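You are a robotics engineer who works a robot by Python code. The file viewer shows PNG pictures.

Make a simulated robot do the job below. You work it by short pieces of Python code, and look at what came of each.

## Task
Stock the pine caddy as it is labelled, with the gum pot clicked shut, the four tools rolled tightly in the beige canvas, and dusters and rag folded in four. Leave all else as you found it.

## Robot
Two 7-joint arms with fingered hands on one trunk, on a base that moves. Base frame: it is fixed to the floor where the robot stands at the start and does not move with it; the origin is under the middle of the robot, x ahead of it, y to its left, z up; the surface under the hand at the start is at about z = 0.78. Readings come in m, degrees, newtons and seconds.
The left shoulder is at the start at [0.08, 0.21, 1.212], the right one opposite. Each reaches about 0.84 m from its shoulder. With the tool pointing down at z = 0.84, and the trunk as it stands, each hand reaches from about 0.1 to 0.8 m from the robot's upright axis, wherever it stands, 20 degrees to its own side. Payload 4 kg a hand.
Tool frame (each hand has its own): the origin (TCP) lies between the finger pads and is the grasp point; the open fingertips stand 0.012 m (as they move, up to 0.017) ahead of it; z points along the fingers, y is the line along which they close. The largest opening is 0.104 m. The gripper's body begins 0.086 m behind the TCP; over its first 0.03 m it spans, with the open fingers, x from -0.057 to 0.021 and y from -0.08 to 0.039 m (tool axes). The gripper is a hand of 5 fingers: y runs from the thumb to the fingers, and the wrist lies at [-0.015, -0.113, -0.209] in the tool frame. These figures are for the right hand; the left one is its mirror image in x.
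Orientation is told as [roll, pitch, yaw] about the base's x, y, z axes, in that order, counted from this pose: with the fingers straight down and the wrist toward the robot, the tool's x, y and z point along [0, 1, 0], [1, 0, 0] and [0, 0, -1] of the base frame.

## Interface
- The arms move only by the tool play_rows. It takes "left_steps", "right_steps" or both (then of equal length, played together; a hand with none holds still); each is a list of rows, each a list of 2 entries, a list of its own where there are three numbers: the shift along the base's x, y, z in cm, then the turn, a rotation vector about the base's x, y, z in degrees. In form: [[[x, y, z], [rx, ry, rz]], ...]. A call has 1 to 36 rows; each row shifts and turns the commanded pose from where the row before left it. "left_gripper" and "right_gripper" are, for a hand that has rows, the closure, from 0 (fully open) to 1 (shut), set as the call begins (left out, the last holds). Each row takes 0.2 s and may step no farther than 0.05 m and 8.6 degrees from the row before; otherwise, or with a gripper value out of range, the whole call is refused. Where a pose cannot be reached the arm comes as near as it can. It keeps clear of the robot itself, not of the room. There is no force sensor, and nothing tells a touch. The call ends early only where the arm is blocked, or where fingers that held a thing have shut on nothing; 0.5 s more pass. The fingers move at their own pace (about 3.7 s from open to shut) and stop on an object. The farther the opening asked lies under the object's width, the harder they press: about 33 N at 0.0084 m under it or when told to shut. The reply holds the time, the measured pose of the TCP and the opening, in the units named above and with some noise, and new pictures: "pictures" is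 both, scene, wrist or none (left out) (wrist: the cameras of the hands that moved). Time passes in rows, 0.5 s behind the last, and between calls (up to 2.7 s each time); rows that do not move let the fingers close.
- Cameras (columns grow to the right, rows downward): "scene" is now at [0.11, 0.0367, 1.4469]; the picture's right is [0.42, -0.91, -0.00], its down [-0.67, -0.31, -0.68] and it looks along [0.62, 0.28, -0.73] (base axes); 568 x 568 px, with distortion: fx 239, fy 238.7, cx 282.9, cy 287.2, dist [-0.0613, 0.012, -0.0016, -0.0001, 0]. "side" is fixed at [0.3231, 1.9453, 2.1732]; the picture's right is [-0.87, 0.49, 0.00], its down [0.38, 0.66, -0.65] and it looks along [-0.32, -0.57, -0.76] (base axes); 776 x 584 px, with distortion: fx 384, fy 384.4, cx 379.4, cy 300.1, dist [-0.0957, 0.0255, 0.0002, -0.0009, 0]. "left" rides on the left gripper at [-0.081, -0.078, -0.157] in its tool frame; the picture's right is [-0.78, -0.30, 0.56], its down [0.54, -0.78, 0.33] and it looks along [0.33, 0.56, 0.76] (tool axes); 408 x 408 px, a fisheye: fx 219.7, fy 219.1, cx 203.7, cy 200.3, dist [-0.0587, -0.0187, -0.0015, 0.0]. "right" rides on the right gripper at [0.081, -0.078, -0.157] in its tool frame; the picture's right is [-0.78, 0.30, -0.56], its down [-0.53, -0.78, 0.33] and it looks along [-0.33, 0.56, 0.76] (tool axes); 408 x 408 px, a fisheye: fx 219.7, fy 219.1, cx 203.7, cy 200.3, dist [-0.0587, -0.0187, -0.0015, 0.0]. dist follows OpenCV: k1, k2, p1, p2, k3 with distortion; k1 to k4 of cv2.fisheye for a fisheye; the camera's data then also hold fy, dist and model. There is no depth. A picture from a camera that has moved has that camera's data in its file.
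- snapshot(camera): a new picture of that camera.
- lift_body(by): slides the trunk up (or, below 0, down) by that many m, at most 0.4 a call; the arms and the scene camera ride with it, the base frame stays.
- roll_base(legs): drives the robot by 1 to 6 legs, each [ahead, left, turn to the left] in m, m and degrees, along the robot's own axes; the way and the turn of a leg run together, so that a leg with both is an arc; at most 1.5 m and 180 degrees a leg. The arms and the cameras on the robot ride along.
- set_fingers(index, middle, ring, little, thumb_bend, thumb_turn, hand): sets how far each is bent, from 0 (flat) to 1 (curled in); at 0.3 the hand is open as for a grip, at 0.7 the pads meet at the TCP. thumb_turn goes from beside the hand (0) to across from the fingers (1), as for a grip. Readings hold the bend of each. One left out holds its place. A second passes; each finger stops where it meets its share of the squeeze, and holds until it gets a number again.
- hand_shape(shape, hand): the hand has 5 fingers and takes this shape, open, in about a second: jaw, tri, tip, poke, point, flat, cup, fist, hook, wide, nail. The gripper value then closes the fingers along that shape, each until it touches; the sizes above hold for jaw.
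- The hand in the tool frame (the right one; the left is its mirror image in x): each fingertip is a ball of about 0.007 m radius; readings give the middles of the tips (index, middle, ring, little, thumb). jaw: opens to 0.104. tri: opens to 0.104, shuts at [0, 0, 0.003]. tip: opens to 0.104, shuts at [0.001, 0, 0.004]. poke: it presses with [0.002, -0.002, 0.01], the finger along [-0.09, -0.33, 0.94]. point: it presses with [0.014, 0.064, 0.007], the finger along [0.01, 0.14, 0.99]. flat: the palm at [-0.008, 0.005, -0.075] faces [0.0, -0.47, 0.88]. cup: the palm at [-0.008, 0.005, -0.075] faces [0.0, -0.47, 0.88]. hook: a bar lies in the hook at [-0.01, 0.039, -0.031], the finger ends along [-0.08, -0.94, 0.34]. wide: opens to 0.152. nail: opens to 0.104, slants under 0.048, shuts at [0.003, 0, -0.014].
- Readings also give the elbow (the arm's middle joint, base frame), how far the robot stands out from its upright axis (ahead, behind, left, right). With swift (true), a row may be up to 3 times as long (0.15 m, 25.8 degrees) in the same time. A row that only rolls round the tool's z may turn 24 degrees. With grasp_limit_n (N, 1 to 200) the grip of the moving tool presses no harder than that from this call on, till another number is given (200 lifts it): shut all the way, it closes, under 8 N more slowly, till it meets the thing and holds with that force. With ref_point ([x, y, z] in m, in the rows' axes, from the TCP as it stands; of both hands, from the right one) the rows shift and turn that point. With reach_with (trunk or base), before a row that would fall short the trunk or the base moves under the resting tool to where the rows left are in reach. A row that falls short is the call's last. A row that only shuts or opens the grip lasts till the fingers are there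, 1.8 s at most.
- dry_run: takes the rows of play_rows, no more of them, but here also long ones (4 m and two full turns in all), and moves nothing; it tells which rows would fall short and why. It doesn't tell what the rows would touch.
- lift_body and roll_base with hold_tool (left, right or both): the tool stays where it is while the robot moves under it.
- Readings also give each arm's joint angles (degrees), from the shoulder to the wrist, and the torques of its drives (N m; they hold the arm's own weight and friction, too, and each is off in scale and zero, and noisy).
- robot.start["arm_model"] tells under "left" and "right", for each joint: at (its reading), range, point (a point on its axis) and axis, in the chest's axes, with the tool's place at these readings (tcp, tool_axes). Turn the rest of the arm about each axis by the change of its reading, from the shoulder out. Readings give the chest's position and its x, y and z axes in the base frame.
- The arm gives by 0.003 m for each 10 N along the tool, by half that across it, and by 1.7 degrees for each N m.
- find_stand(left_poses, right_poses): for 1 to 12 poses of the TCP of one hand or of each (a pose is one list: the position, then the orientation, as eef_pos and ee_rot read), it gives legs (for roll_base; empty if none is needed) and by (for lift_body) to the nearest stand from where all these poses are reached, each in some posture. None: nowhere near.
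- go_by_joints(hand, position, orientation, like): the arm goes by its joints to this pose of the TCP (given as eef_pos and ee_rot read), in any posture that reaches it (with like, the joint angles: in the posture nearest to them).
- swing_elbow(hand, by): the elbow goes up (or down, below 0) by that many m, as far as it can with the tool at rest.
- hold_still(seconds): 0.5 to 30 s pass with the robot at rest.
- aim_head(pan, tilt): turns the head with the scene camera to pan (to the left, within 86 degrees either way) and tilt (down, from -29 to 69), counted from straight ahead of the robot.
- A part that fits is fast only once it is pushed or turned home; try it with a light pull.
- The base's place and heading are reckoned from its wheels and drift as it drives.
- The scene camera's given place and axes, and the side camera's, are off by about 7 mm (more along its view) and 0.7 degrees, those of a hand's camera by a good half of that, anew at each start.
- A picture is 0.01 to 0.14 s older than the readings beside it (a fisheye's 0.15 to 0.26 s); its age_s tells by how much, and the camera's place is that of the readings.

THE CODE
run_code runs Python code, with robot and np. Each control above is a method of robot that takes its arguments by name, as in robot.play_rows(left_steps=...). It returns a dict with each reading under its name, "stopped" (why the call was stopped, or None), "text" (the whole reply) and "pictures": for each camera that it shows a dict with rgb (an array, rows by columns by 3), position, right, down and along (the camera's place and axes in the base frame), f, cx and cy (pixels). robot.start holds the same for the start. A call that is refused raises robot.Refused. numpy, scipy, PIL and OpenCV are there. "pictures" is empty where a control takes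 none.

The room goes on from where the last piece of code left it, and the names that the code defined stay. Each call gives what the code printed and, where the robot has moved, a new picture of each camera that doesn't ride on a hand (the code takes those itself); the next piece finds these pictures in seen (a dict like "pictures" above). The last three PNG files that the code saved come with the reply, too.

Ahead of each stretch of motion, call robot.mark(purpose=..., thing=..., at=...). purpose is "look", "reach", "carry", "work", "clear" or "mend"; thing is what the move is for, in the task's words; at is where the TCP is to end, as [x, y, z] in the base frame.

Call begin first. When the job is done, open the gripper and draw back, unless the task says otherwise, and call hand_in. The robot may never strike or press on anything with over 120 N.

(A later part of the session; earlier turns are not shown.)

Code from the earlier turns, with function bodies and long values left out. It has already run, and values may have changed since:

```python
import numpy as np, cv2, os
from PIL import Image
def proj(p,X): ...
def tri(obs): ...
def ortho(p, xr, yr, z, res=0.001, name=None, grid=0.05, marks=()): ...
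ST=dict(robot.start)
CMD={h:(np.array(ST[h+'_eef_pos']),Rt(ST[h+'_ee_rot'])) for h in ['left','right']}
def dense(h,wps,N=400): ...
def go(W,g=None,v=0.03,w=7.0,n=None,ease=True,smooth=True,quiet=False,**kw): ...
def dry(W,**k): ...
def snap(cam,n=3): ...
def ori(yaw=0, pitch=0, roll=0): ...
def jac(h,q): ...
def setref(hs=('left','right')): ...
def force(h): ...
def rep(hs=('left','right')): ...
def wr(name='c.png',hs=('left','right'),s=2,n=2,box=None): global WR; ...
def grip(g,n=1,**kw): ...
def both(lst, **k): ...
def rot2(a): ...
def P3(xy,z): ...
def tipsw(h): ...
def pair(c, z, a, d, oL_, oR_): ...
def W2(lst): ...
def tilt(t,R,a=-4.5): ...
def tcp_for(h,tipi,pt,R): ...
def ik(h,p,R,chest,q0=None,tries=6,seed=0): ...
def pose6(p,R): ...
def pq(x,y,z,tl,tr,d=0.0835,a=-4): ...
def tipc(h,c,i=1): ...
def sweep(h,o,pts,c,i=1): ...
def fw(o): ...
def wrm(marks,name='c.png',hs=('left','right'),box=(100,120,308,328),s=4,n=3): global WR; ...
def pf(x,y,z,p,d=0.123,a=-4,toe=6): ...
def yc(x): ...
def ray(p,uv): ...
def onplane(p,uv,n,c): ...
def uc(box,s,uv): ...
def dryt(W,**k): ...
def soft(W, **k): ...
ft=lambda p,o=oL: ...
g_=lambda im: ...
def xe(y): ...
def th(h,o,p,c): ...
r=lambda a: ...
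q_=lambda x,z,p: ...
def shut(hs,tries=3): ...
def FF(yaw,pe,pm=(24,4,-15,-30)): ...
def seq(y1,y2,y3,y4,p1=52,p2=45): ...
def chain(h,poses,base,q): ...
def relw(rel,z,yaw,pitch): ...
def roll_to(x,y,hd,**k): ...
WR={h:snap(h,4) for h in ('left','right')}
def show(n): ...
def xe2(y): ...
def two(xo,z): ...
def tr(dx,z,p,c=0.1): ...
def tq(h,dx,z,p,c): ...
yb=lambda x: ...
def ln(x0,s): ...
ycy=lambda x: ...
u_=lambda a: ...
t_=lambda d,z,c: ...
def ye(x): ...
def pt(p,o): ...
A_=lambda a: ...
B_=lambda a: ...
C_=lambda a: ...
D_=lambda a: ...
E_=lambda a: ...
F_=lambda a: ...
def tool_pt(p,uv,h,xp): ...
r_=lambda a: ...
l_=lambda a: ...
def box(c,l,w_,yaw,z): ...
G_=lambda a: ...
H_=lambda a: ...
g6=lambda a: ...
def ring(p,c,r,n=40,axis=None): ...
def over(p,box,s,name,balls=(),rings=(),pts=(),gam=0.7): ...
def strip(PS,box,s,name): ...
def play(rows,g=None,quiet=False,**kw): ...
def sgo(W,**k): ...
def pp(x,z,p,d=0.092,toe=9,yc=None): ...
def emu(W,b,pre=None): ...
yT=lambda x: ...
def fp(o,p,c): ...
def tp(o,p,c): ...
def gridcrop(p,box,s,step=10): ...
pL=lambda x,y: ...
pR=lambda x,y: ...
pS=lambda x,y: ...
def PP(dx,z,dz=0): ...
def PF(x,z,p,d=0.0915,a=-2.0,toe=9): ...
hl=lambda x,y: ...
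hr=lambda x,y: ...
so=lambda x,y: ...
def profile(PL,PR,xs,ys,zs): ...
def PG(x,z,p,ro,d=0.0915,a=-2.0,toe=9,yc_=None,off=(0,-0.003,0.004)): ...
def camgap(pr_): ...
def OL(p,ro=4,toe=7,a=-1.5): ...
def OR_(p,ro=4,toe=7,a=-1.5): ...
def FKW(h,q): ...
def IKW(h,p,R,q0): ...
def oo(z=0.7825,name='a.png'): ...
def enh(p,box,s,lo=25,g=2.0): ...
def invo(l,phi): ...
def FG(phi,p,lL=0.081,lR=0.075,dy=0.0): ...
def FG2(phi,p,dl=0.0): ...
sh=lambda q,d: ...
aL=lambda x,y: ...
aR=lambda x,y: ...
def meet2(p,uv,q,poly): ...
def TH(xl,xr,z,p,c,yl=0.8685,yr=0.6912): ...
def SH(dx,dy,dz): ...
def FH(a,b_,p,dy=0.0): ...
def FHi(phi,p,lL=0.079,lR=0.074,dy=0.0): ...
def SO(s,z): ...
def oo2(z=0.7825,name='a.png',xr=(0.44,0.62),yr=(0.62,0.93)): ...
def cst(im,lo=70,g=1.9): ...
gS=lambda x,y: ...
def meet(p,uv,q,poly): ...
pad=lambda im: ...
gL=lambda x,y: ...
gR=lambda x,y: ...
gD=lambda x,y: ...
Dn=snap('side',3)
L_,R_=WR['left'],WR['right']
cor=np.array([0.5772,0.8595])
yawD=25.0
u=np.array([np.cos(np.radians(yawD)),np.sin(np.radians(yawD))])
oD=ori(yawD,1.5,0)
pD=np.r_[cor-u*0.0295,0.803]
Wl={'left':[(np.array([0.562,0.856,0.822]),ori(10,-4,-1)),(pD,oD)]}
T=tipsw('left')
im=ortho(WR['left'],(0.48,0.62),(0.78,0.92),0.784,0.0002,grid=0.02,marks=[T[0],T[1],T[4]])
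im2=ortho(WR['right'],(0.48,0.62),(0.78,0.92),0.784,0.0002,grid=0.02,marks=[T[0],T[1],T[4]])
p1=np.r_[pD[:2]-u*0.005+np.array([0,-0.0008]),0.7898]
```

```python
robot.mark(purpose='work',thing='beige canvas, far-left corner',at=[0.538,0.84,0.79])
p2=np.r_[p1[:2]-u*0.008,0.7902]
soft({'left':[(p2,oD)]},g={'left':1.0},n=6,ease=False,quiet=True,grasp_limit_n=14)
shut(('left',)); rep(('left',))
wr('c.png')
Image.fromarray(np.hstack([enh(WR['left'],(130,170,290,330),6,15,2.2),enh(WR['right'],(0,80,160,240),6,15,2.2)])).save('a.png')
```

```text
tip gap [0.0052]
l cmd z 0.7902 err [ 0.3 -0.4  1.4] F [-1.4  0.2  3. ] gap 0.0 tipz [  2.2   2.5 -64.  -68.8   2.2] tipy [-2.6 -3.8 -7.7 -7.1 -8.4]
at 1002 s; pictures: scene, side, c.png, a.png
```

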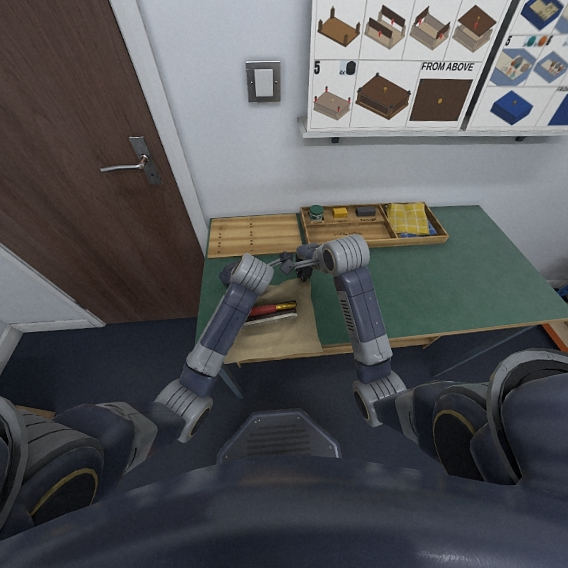

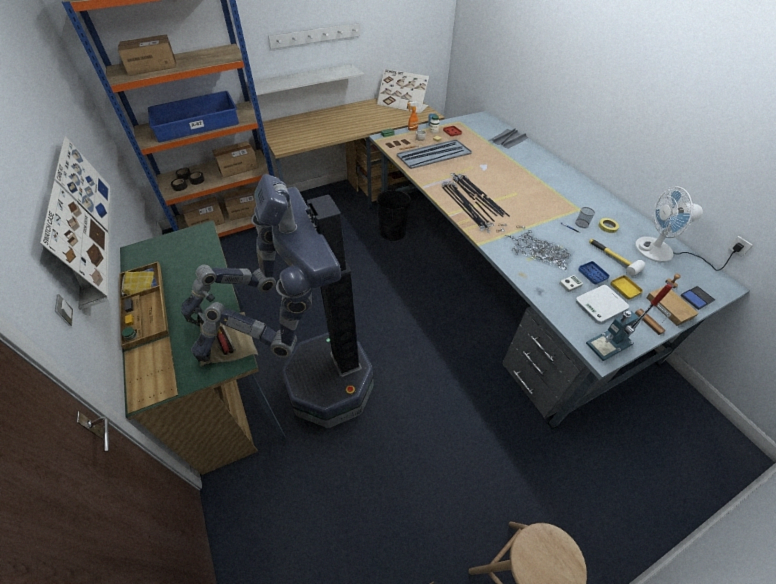

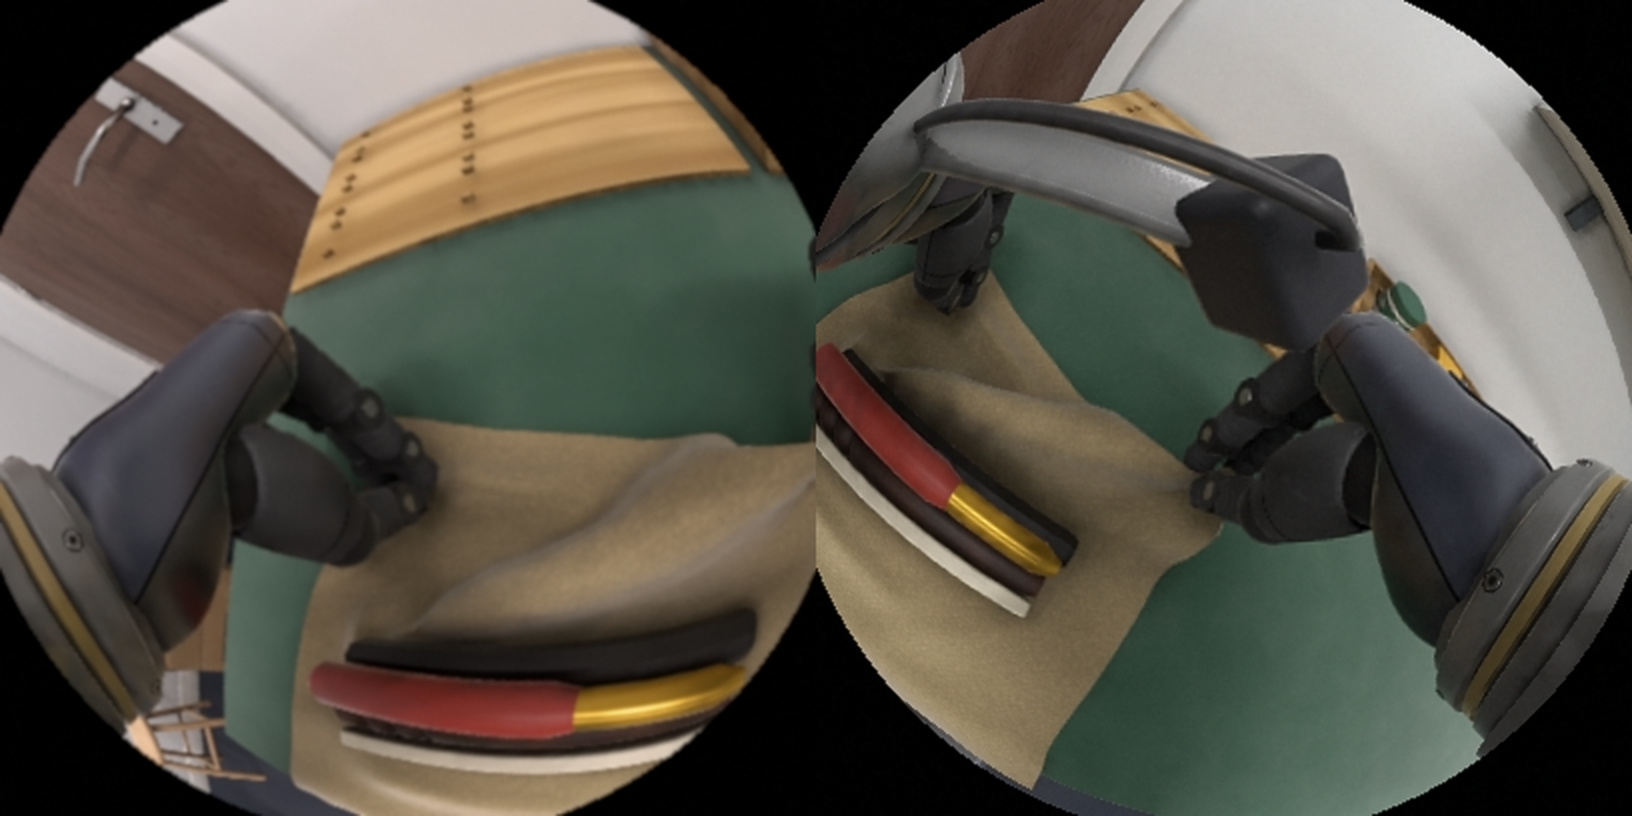

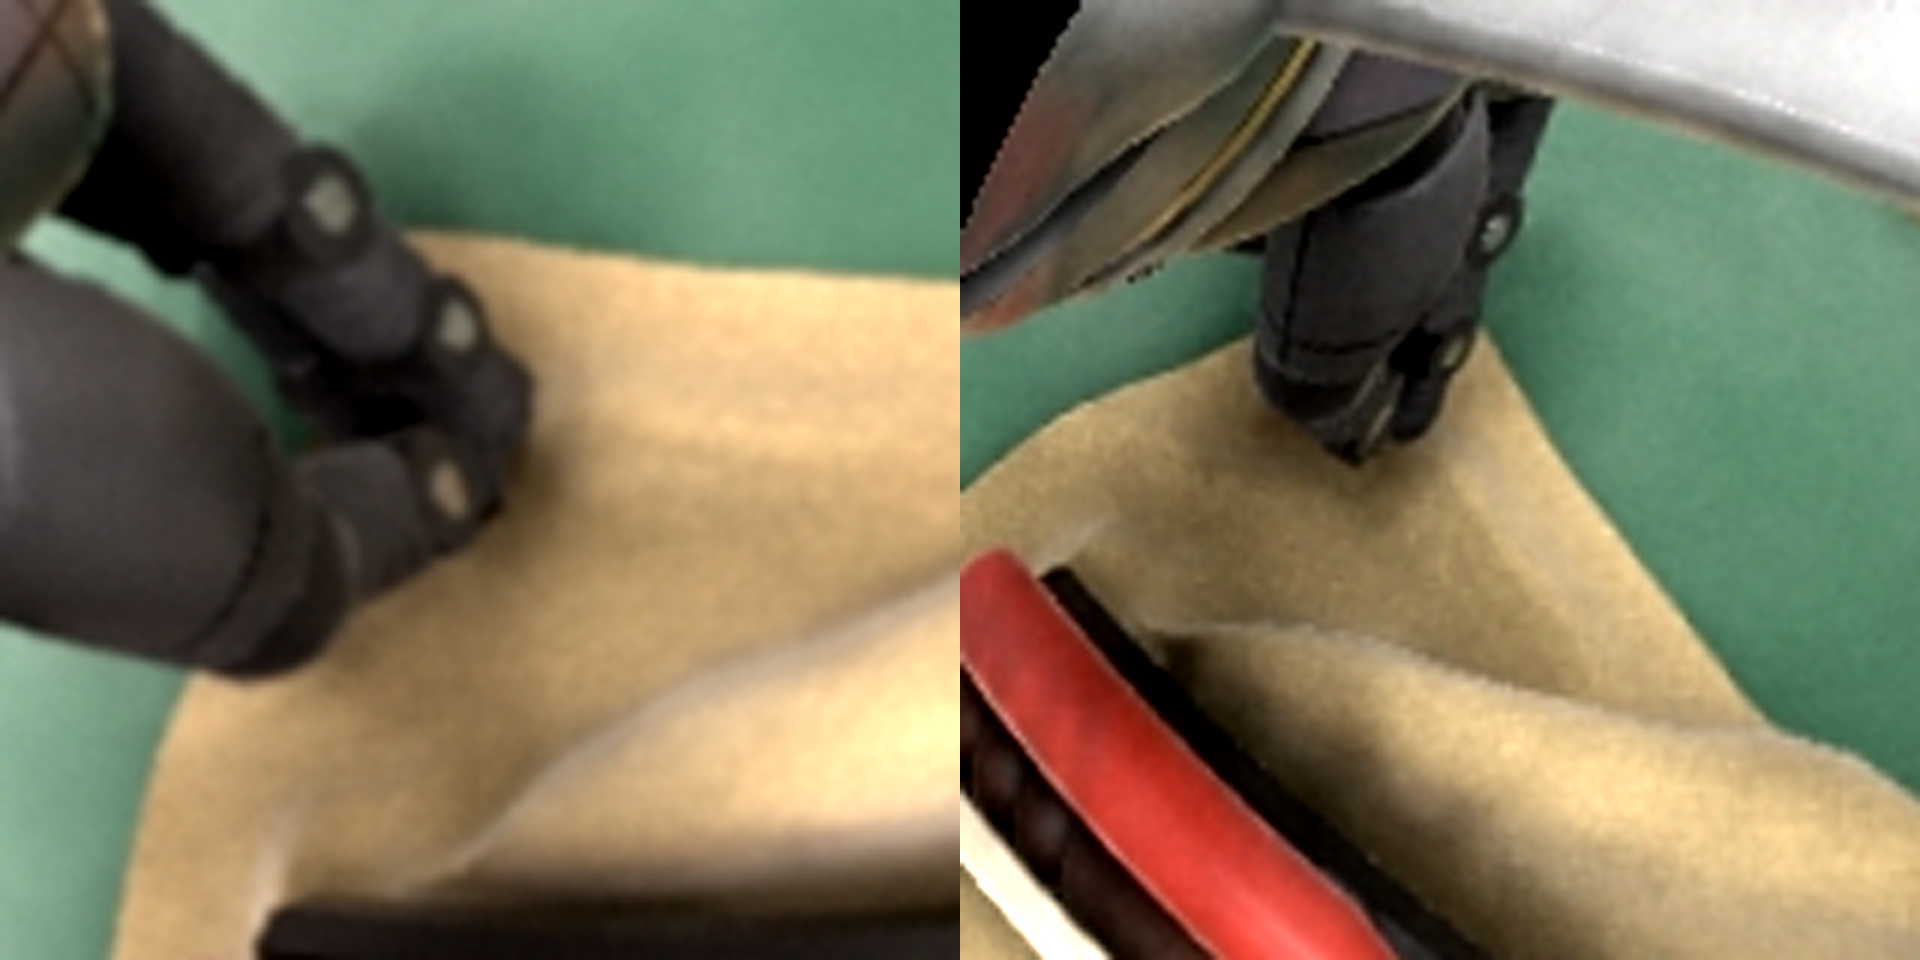

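```python
def invo2(l,phi,bx=0.469,rx=0.457):
    f=np.radians(phi); f1=np.radians(119.5)
    if f<=f1: c=(bx,0.792); r0=0.0102; rem=l-r0*f
    else: c=(rx,0.809); r0=0.0118; rem=l-0.0102*f1-0.0204-r0*(f-f1)
    return np.array([c[0]+r0*np.sin(f)+rem*np.cos(f),c[1]-r0*np.cos(f)+rem*np.sin(f)])
offP=np.array([0,-0.003,0.0045])
def RP(l,phi,y,p,ro=2,yaw=9):
    a=invo2(l,phi); R=ori(yaw,p,ro); return (np.array([a[0],y,a[1]])-R@offP,R)
robot.mark(purpose='work',thing='beige canvas, far flap',at=[0.475,0.676,0.87])
go({'left':[(CMD['left'][0]+np.array([0,0,0.008]),CMD['left'][1])]},n=2,ease=False,quiet=True)
Wb=W2([((np.array([0.545,0.848,0.82]),ori(12,-2,-1)),RP(0.085,65,0.673,5)),((np.array([0.548,0.856,0.84]),ori(0,-4,-2)),RP(0.088,80,0.675,8)),((np.array([0.548,0.86,0.85]),ori(-10,-5,-2)),RP(0.09,95,0.676,12))])
print([camgap(p) for p in zip(Wb['left'],Wb['right'])])
sgo(Wb,g={'left':0.6},v=0.008,w=4.5)
wr('c.png'); S=snap('scene',3); Dn=snap('side',3); oo2(0.785,'b.png',xr=(0.42,0.60))
```

```text
[np.float64(0.0893), np.float64(0.1082), np.float64(0.1333)]
left pos [0.5487, 0.86, 0.85] rot [-2.0, 4.9, -9.9] gap 0.0425 err mm [ 0.7  0.  -0. ] q [-6.9, 29.8, -9.6, 98.9, 1.0, -96.3, 11.1] tq [-0.25, 10.75, 0.76, 4.94, -0.08, 0.74, 0.02]
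right pos [0.4743, 0.6761, 0.8707] rot [2.1, -12.2, 8.9] gap 0.0 err mm [-0.5 -0.1 -0. ] q [1.9, 7.7, -17.2, 124.1, 0.9, -82.1, 4.7] tq [-0.27, 6.02, 0.16, 4.87, -0.08, 0.95, -0.05]
at 1005 s; pictures: scene, side, c.png, b.png
```

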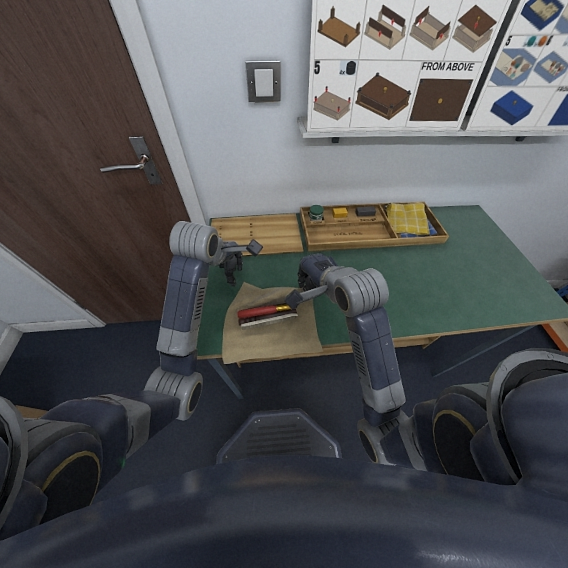

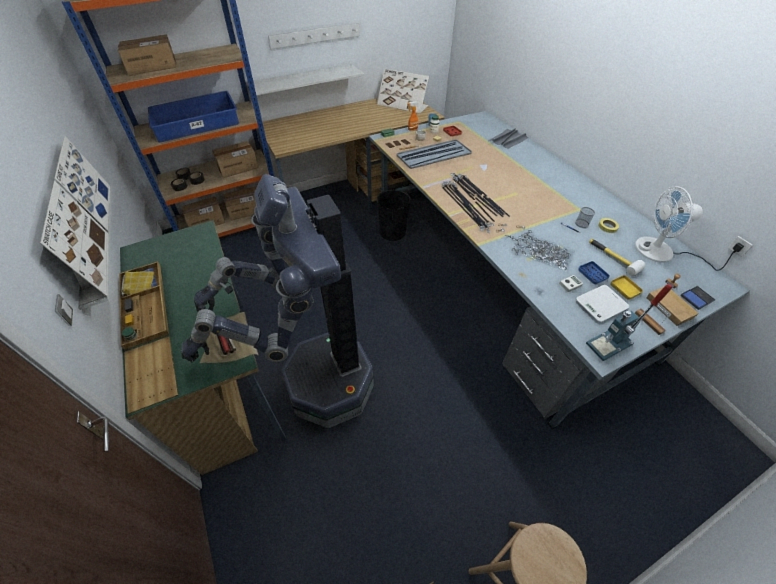

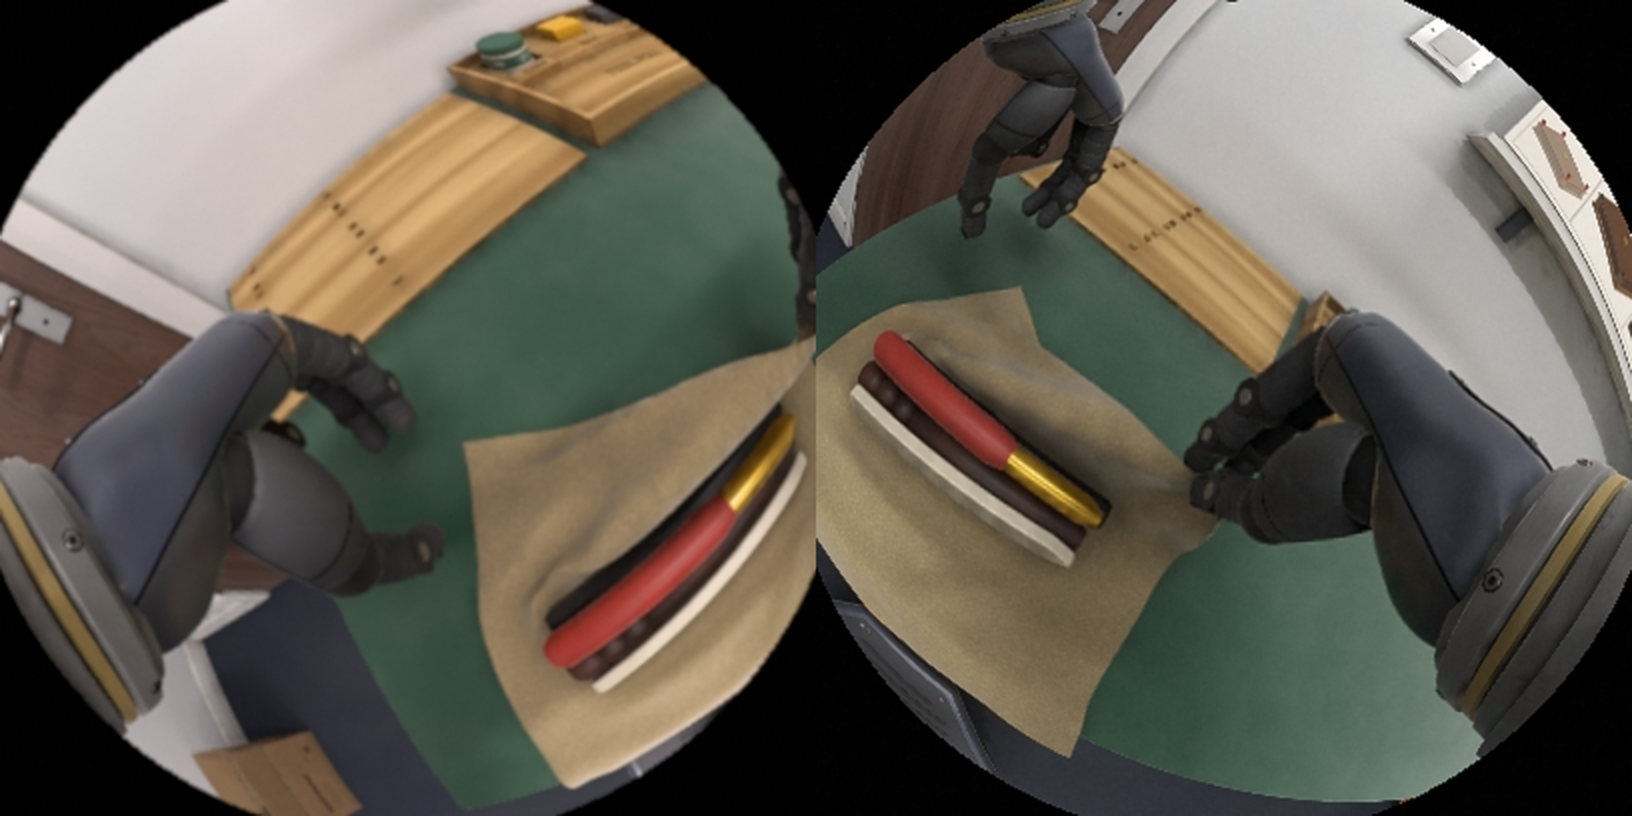

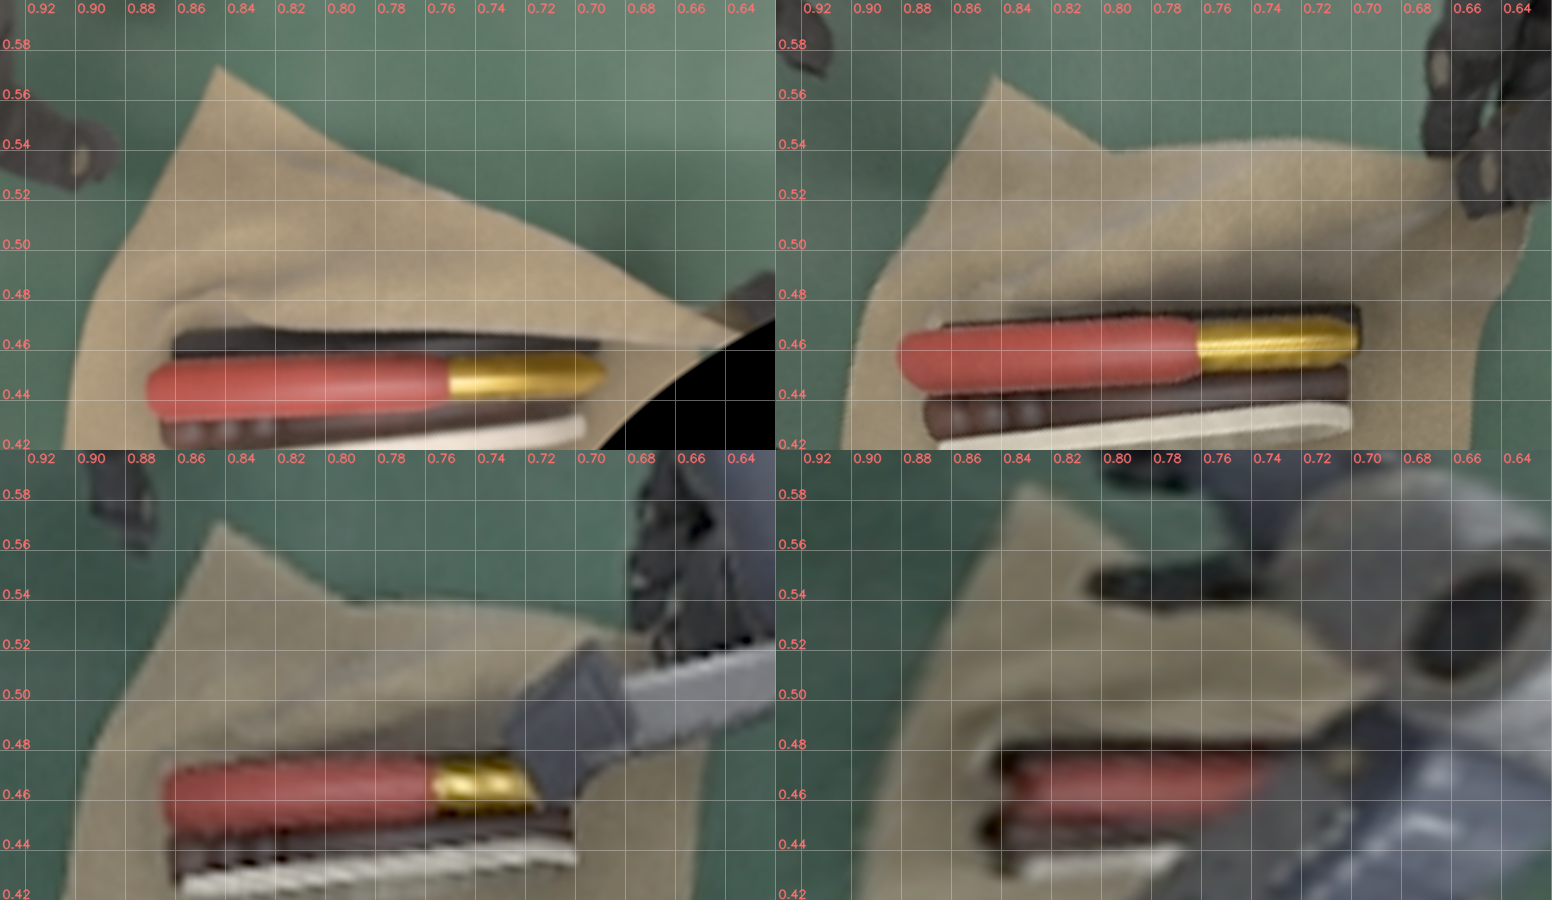

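```python
L_,R_=WR['left'],WR['right']
def edge_pts(p,us,v0,v1):
    im=np.asarray(p['rgb']).astype(float); s=im[...,0]-im[...,1]  # beige: R>G ; green: R<G
    out=[]
    for u_ in us:
        col=cv2.GaussianBlur(s,(0,0),0.7)[v0(u_):v1(u_),u_]; k=np.argmax(col>-2)
        out.append((u_,v0(u_)+k-1+(-2-col[k-1])/(col[k]-col[k-1]+1e-9)))
    return np.array(out)
EL=edge_pts(L_,range(238,400,8),lambda u:int(221-(u-232)*0.31)-14,lambda u:int(221-(u-232)*0.31)+20)
ER=edge_pts(R_,range(104,184,2),lambda u:int(145+(u-102)*1.05)-12,lambda u:int(145+(u-102)*1.05)+35)
def meet2(p,uv,q,poly):
    d=ray(p,uv)[0]; t=np.linspace(0.1,0.45,2500); X=np.array(p['position'])+np.outer(t,d); X=X[(X[:,2]>0.776)&(X[:,2]<0.875)]; w=proj(q,X)
    dense=np.stack([np.linspace(poly[0,0],poly[-1,0],800),np.interp(np.linspace(poly[0,0],poly[-1,0],800),poly[:,0],poly[:,1])],1)
    e=np.linalg.norm(w[:,None]-dense[None],axis=2).min(1); return np.round(X[np.argmin(e)],4),round(float(e.min()),2)
for uv in EL: print(np.round(uv,1),meet2(L_,uv,R_,ER))
print(tri([(L_,hl(464,442)),(R_,hr(1021,287))]))
Image.fromarray(np.hstack([gridcrop(L_,(215,130,408,330),5),gridcrop(R_,(20,110,213,310),5)])).save('a.png')
```

```text
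[238.  219.5] (array([0.5732, 0.8375, 0.7761]), 1.64)
[246.  218.2] (array([0.5679, 0.829 , 0.7761]), 0.57)
[254.  217.1] (array([0.5626, 0.8209, 0.7761]), 0.53)
[262.  215.8] (array([0.5574, 0.8128, 0.776 ]), 0.68)
[270. 215.] (array([0.5519, 0.8052, 0.7761]), 0.53)
[278.  213.6] (array([0.5469, 0.7973, 0.7761]), 0.12)
[286.  211.7] (array([0.5397, 0.7894, 0.7849]), 0.03)
[294.  209.2] (array([0.5335, 0.7818, 0.7935]), 0.02)
[302.  206.4] (array([0.528 , 0.7744, 0.8008]), 0.02)
[310.  203.6] (array([0.5229, 0.7675, 0.8074]), 0.04)
[318.  200.3] (array([0.5184, 0.7605, 0.8132]), 0.05)
[326.  197.2] (array([0.5139, 0.754 , 0.819 ]), 0.04)
[334.  193.7] (array([0.5098, 0.7475, 0.8245]), 0.04)
[342.  189.8] (array([0.5062, 0.7407, 0.8289]), 0.04)
[350.  186.5] (array([0.502 , 0.7348, 0.8344]), 0.02)
[358.  183.1] (array([0.4979, 0.7289, 0.8395]), 0.02)
[366.  180.2] (array([0.4935, 0.7234, 0.8445]), 0.03)
[374.  177.3] (array([0.4892, 0.7177, 0.849 ]), 0.05)
[382.  175.3] (array([0.4843, 0.7129, 0.854 ]), 0.01)
[390.  173.3] (array([0.4793, 0.708 , 0.859 ]), 0.01)
[398.  167.6] (array([0.476 , 0.6982, 0.8607]), 0.06)
(array([0.5763, 0.8448, 0.7781]), [array([-0.3,  0.7]), array([0.5, 0.2])])
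at 1005 s; pictures: a.png
```

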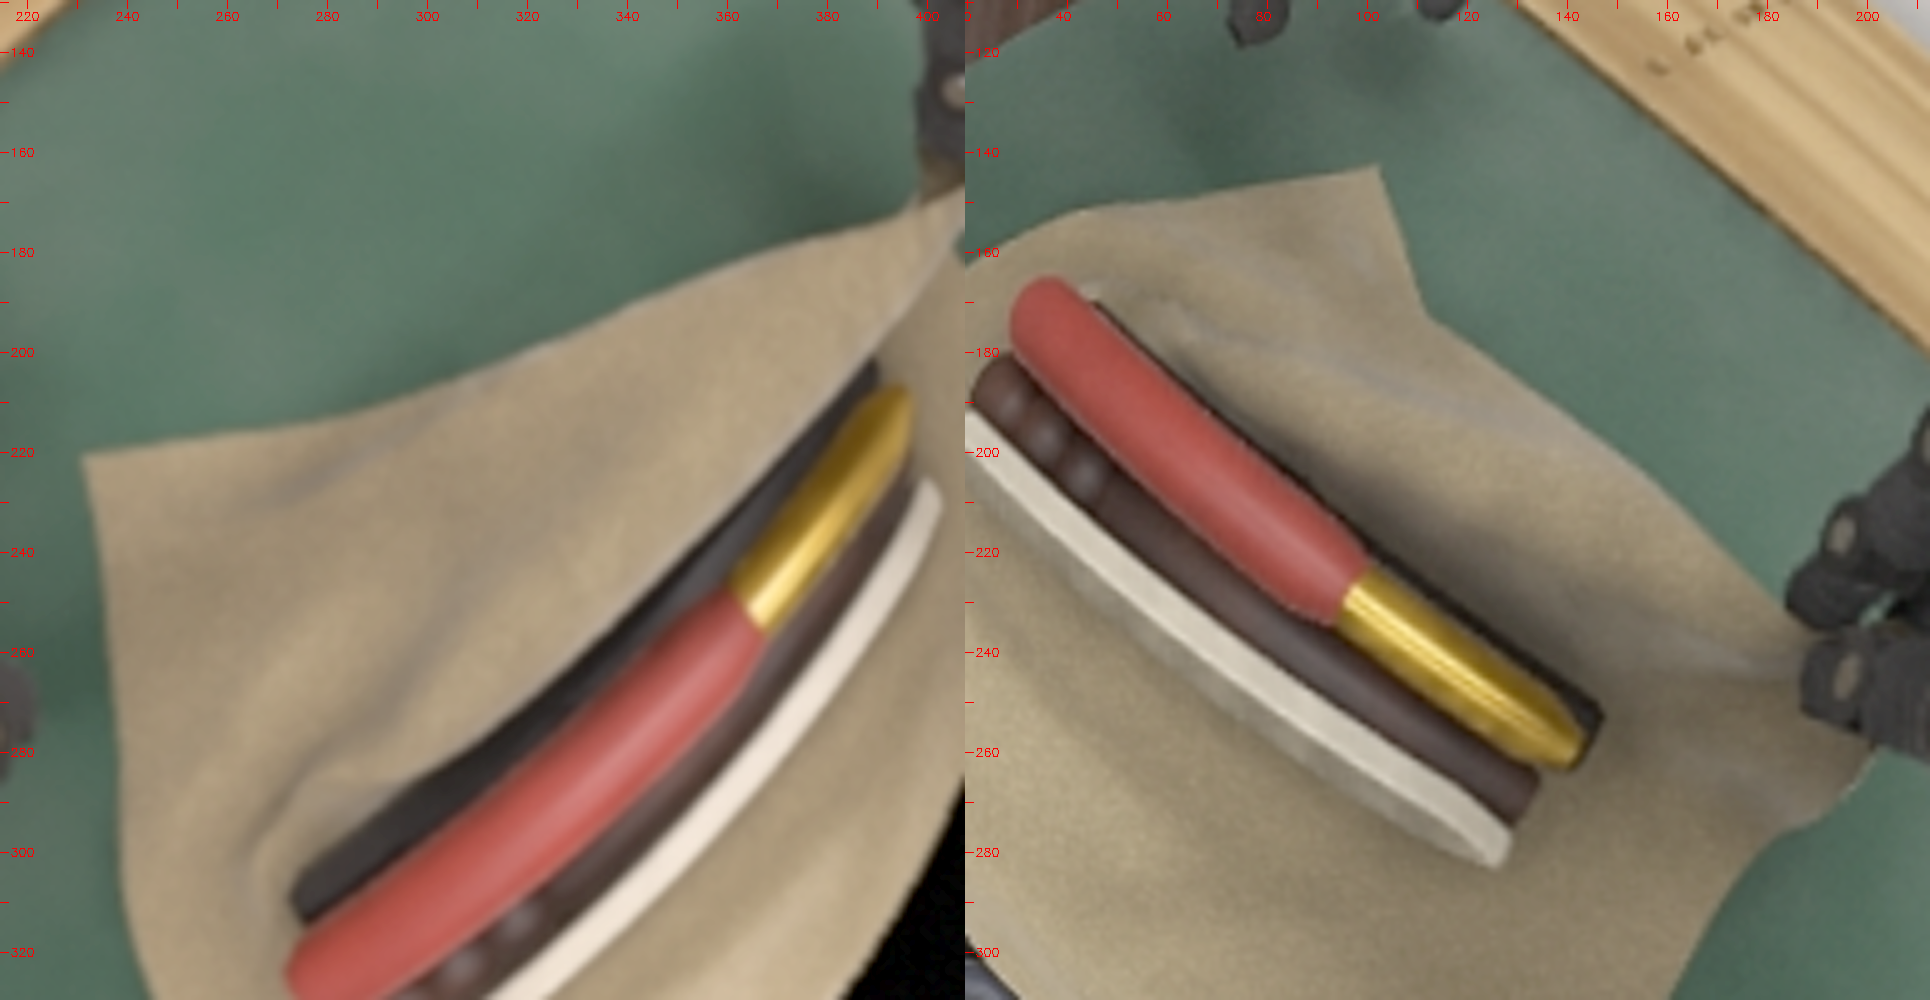

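```python
E0=np.array([0.544,0.797]); ya=-33.0; nn=np.array([np.cos(np.radians(ya)),np.sin(np.radians(ya))]); ss=np.array([-nn[1],nn[0]])
def SE(s,n,z,p,c,ro=-10,yaw=ya):
    o=ori(yaw,p,ro); return fp(o,np.r_[E0+ss*s+nn*n,z],c)
def bodygap(l,r):
    cam=l[0]+l[1]@np.array([-0.081,-0.078,-0.157]); d=[]
    for c,rad in [((-0.005,0.02,-0.04),0.025),((-0.018,0.0,-0.09),0.04),((-0.018,-0.04,-0.12),0.042),((-0.015,-0.07,-0.155),0.045),((-0.015,-0.113,-0.209),0.05),((0.081,-0.078,-0.157),0.02)]:
        d.append(np.linalg.norm(cam-r[0]-r[1]@np.array(c))-rad-0.02)
    return round(min(d),4)
cS=0.74
way=[SE(-0.005,0.03,0.825,-14,cS,-7),SE(-0.03,0.02,0.80,-18,cS),SE(-0.034,0.008,0.7925,-18,cS),SE(-0.030,-0.008,0.7915,-18,cS),SE(-0.012,-0.017,0.7915,-18,cS),SE(0.02,-0.018,0.7915,-18,cS)]
for w_ in way:
    th=w_[0]+w_[1]@np.array([0,-(0.0075+0.052*(1-cS)),0.003])
    print(np.round(w_[0],4),'thumb',np.round(th,4),bodygap(w_,CMD['right']))
print(dryt({'left':way}))
dry({'left':way})
```

```text
[0.5504 0.7875 0.8339] thumb [0.5325 0.7987 0.8361] 0.0602
[0.5291 0.7718 0.8102] thumb [0.5113 0.7827 0.8139] 0.0373
[0.5168 0.7749 0.8027] thumb [0.499  0.7859 0.8064] 0.0356
[0.5056 0.787  0.8017] thumb [0.4878 0.798  0.8054] 0.0464
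[0.5078 0.807  0.8017] thumb [0.49   0.818  0.8054] 0.0658
[0.5244 0.8344 0.8017] thumb [0.5066 0.8453 0.8054] 0.0936
every row is in reach
every row is in reach
left fingertips at the last pose, as now bent (base frame): [[0.542, 0.812, 0.791], [0.55, 0.827, 0.788], [0.551, 0.858, 0.851], [0.558, 0.868, 0.857], [0.501, 0.849, 0.808]]
at 1005 s; pictures: scene, side
```

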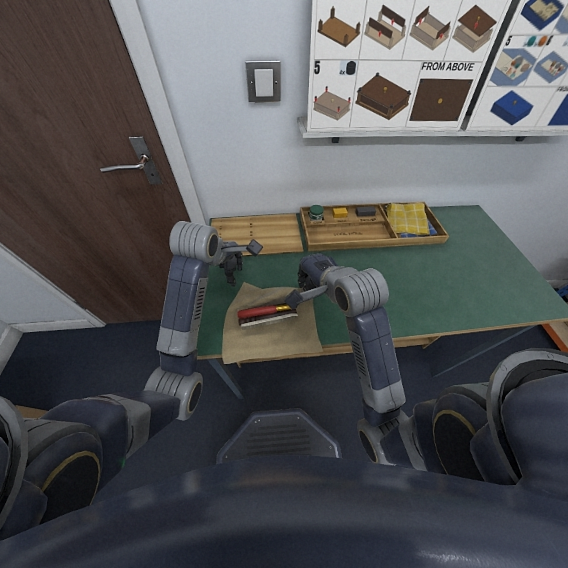

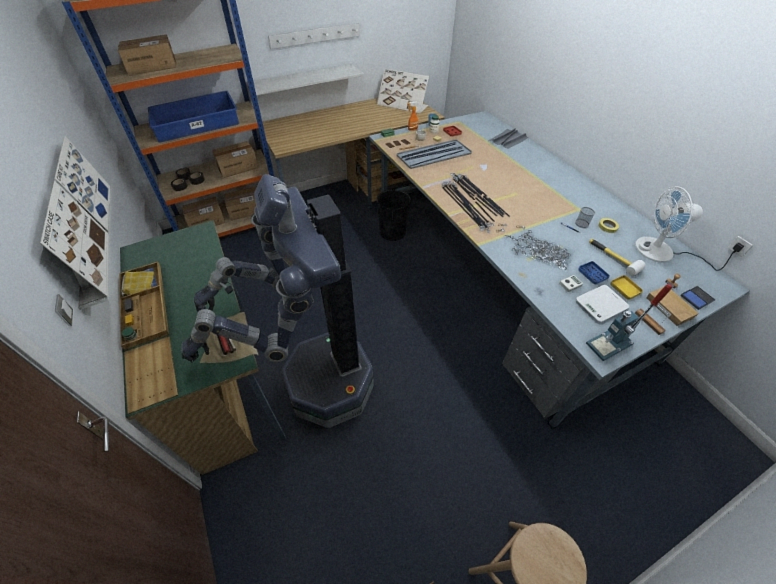

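```python
pS=-20
way=[SE(-0.003,0.028,0.828,-13,cS,-7,yaw=-25),SE(-0.028,0.02,0.802,pS,cS),SE(-0.033,0.008,0.792,pS,cS),SE(-0.029,-0.008,0.791,pS,cS),SE(-0.022,-0.014,0.791,pS,cS)]
robot.mark(purpose='reach',thing='beige canvas, raised far edge (left hand)',at=[float(v) for v in way[-1][0]])
sgo({'left':way},g={'left':cS},v=0.007,w=4)
wr('c.png'); print(np.round(tipsw('left'),4))
Image.fromarray(np.hstack([enh(WR['left'],(130,150,330,350),4.5,15,1.9),enh(WR['right'],(20,110,220,310),4.5,15,1.9)])).save('a.png')
```

```text
left pos [0.5058, 0.7962, 0.8021] rot [-10.2, 20.0, -33.1] gap 0.0256 err mm [ 0.6 -0.6  0.2] q [-11.2, 34.0, -9.4, 83.7, 16.6, -100.8, 0.3] tq [-0.02, 11.19, 0.96, 5.46, 0.29, 0.44, -0.07]
[[0.5153 0.7789 0.7932]
 [0.5246 0.7935 0.7907]
 [0.5329 0.8195 0.8514]
 [0.5405 0.8284 0.8563]
 [0.4886 0.8075 0.8067]]
at 1011 s; pictures: scene, side, c.png, a.png
```

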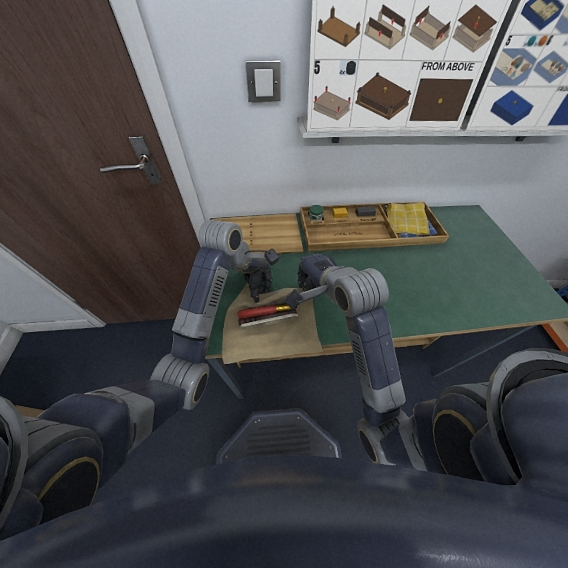

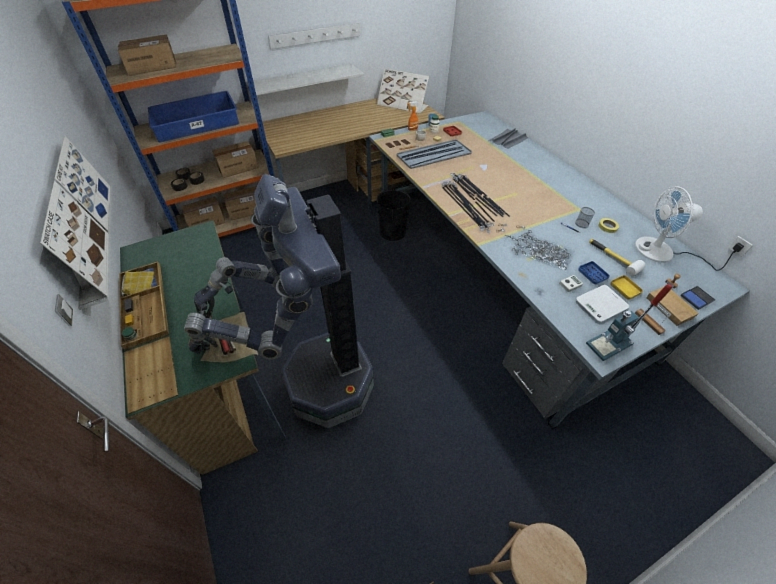

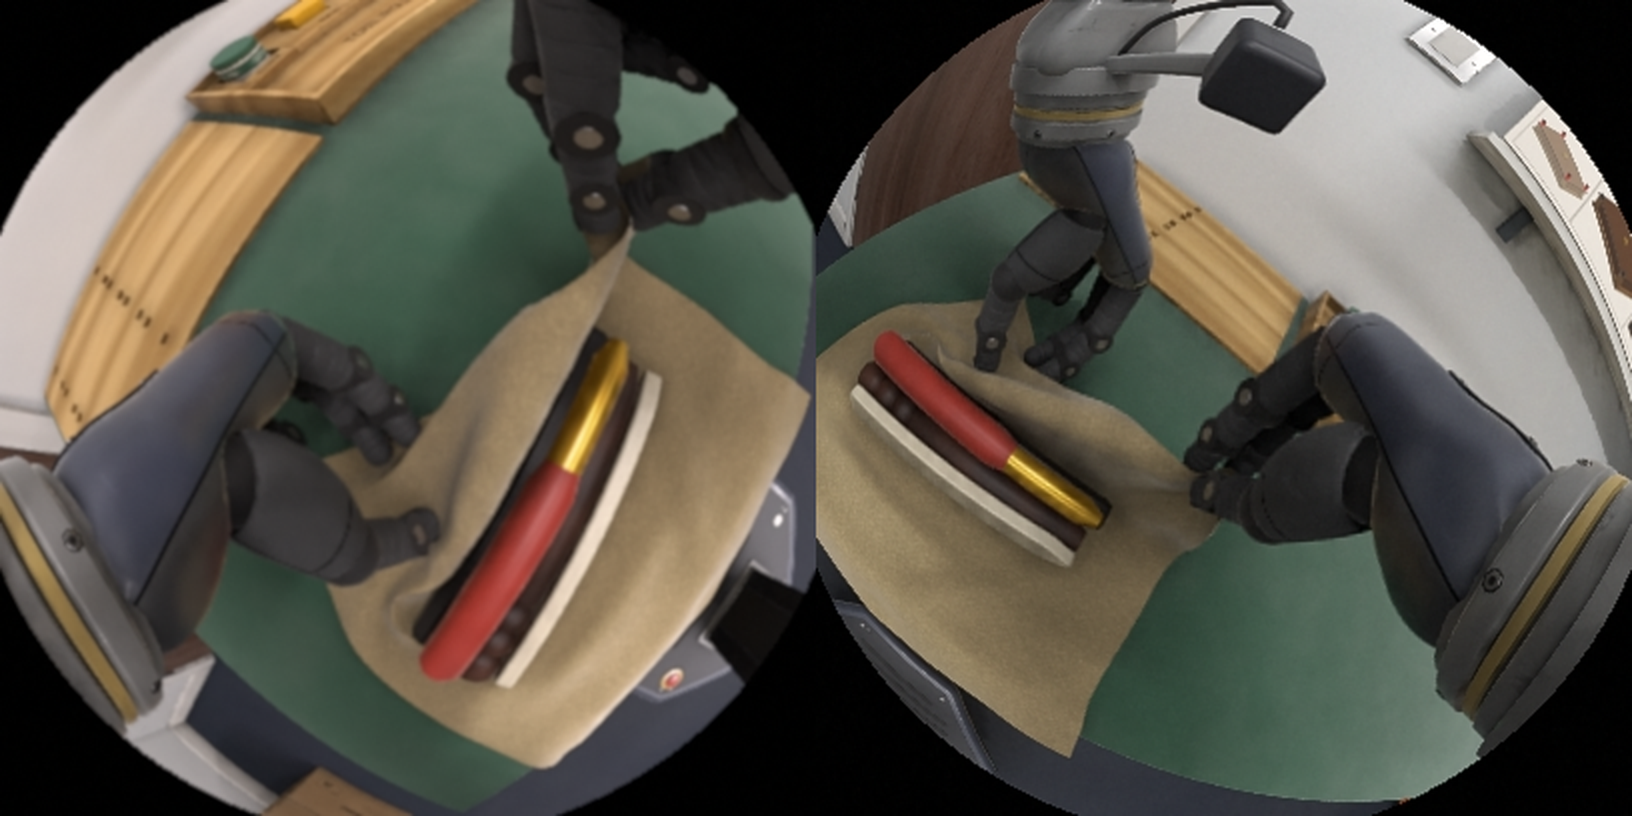

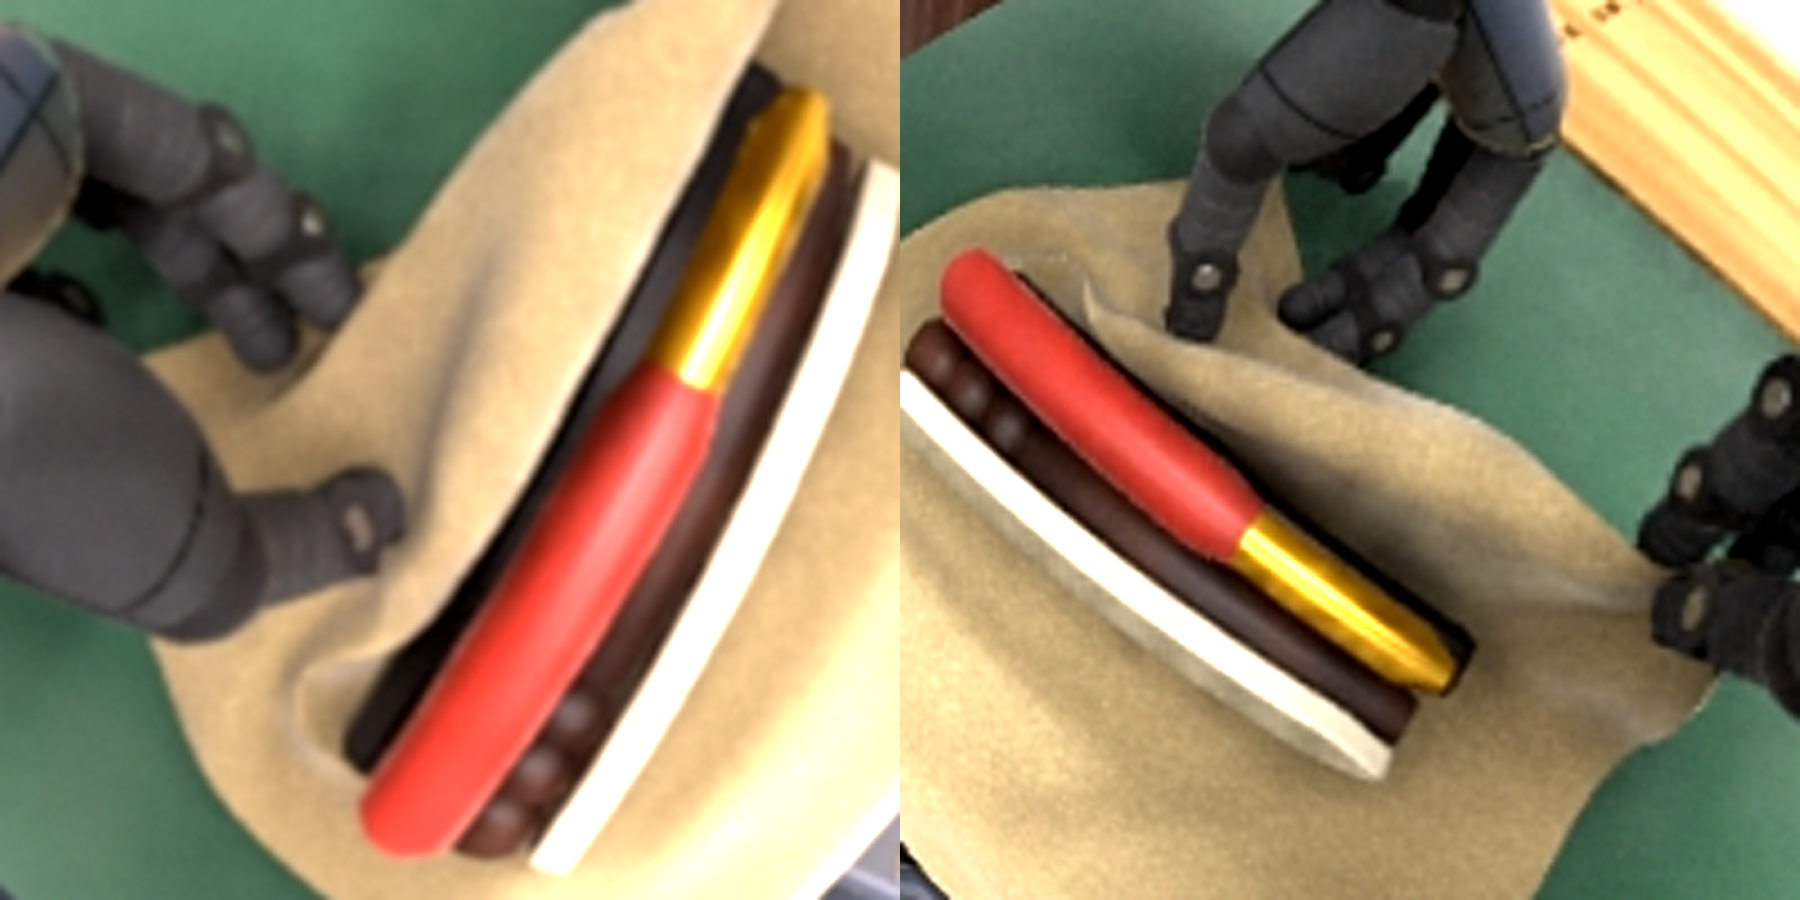

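```python
robot.mark(purpose='mend',thing='beige canvas, far flap',at=[0.425,0.676,0.85])
r0=CMD['right']
Wb=W2([(SE(-0.022,0.002,0.793,pS,cS),r0),(SE(-0.012,0.02,0.815,-17,cS),RP(0.09,102,0.676,14)),(SE(0.01,0.025,0.845,-12,cS,-7,yaw=-25),RP(0.09,120,0.676,22)),((np.array([0.548,0.825,0.865]),ori(-15,-8,-4)),RP(0.09,140,0.676,30))])
print([np.round(r[0],4) for r in Wb['right']],[bodygap(*p) for p in zip(Wb['left'],Wb['right'])])
sgo(Wb,v=0.007,w=3.5)
wr('c.png'); S=snap('scene',3); Dn=snap('side',3); oo2(0.785,'b.png',xr=(0.40,0.58))
```

```text
[array([0.4748, 0.6762, 0.8707]), array([0.4659, 0.6761, 0.8695]), array([0.4442, 0.676 , 0.862 ]), array([0.4312, 0.6759, 0.8518])] [np.float64(0.0462), np.float64(0.0644), np.float64(0.1006), np.float64(0.1253)]
left pos [0.5486, 0.8244, 0.8649] rot [-3.9, 8.1, -14.8] gap 0.0256 err mm [ 0.6 -0.6 -0.1] q [-10.0, 35.9, -9.7, 93.9, 5.1, -100.0, 11.5] tq [0.45, 10.88, 0.82, 4.56, -0.01, 0.81, -0.07]
right pos [0.4312, 0.6754, 0.8514] rot [2.1, -30.1, 8.8] gap 0.0 err mm [ 0.  -0.5 -0.4] q [2.5, -25.4, -14.8, 130.6, 0.5, -38.9, -5.4] tq [-0.53, 0.6, -0.63, 6.17, 0.13, 1.31, -0.08]
at 1015 s; pictures: scene, side, c.png, b.png
```

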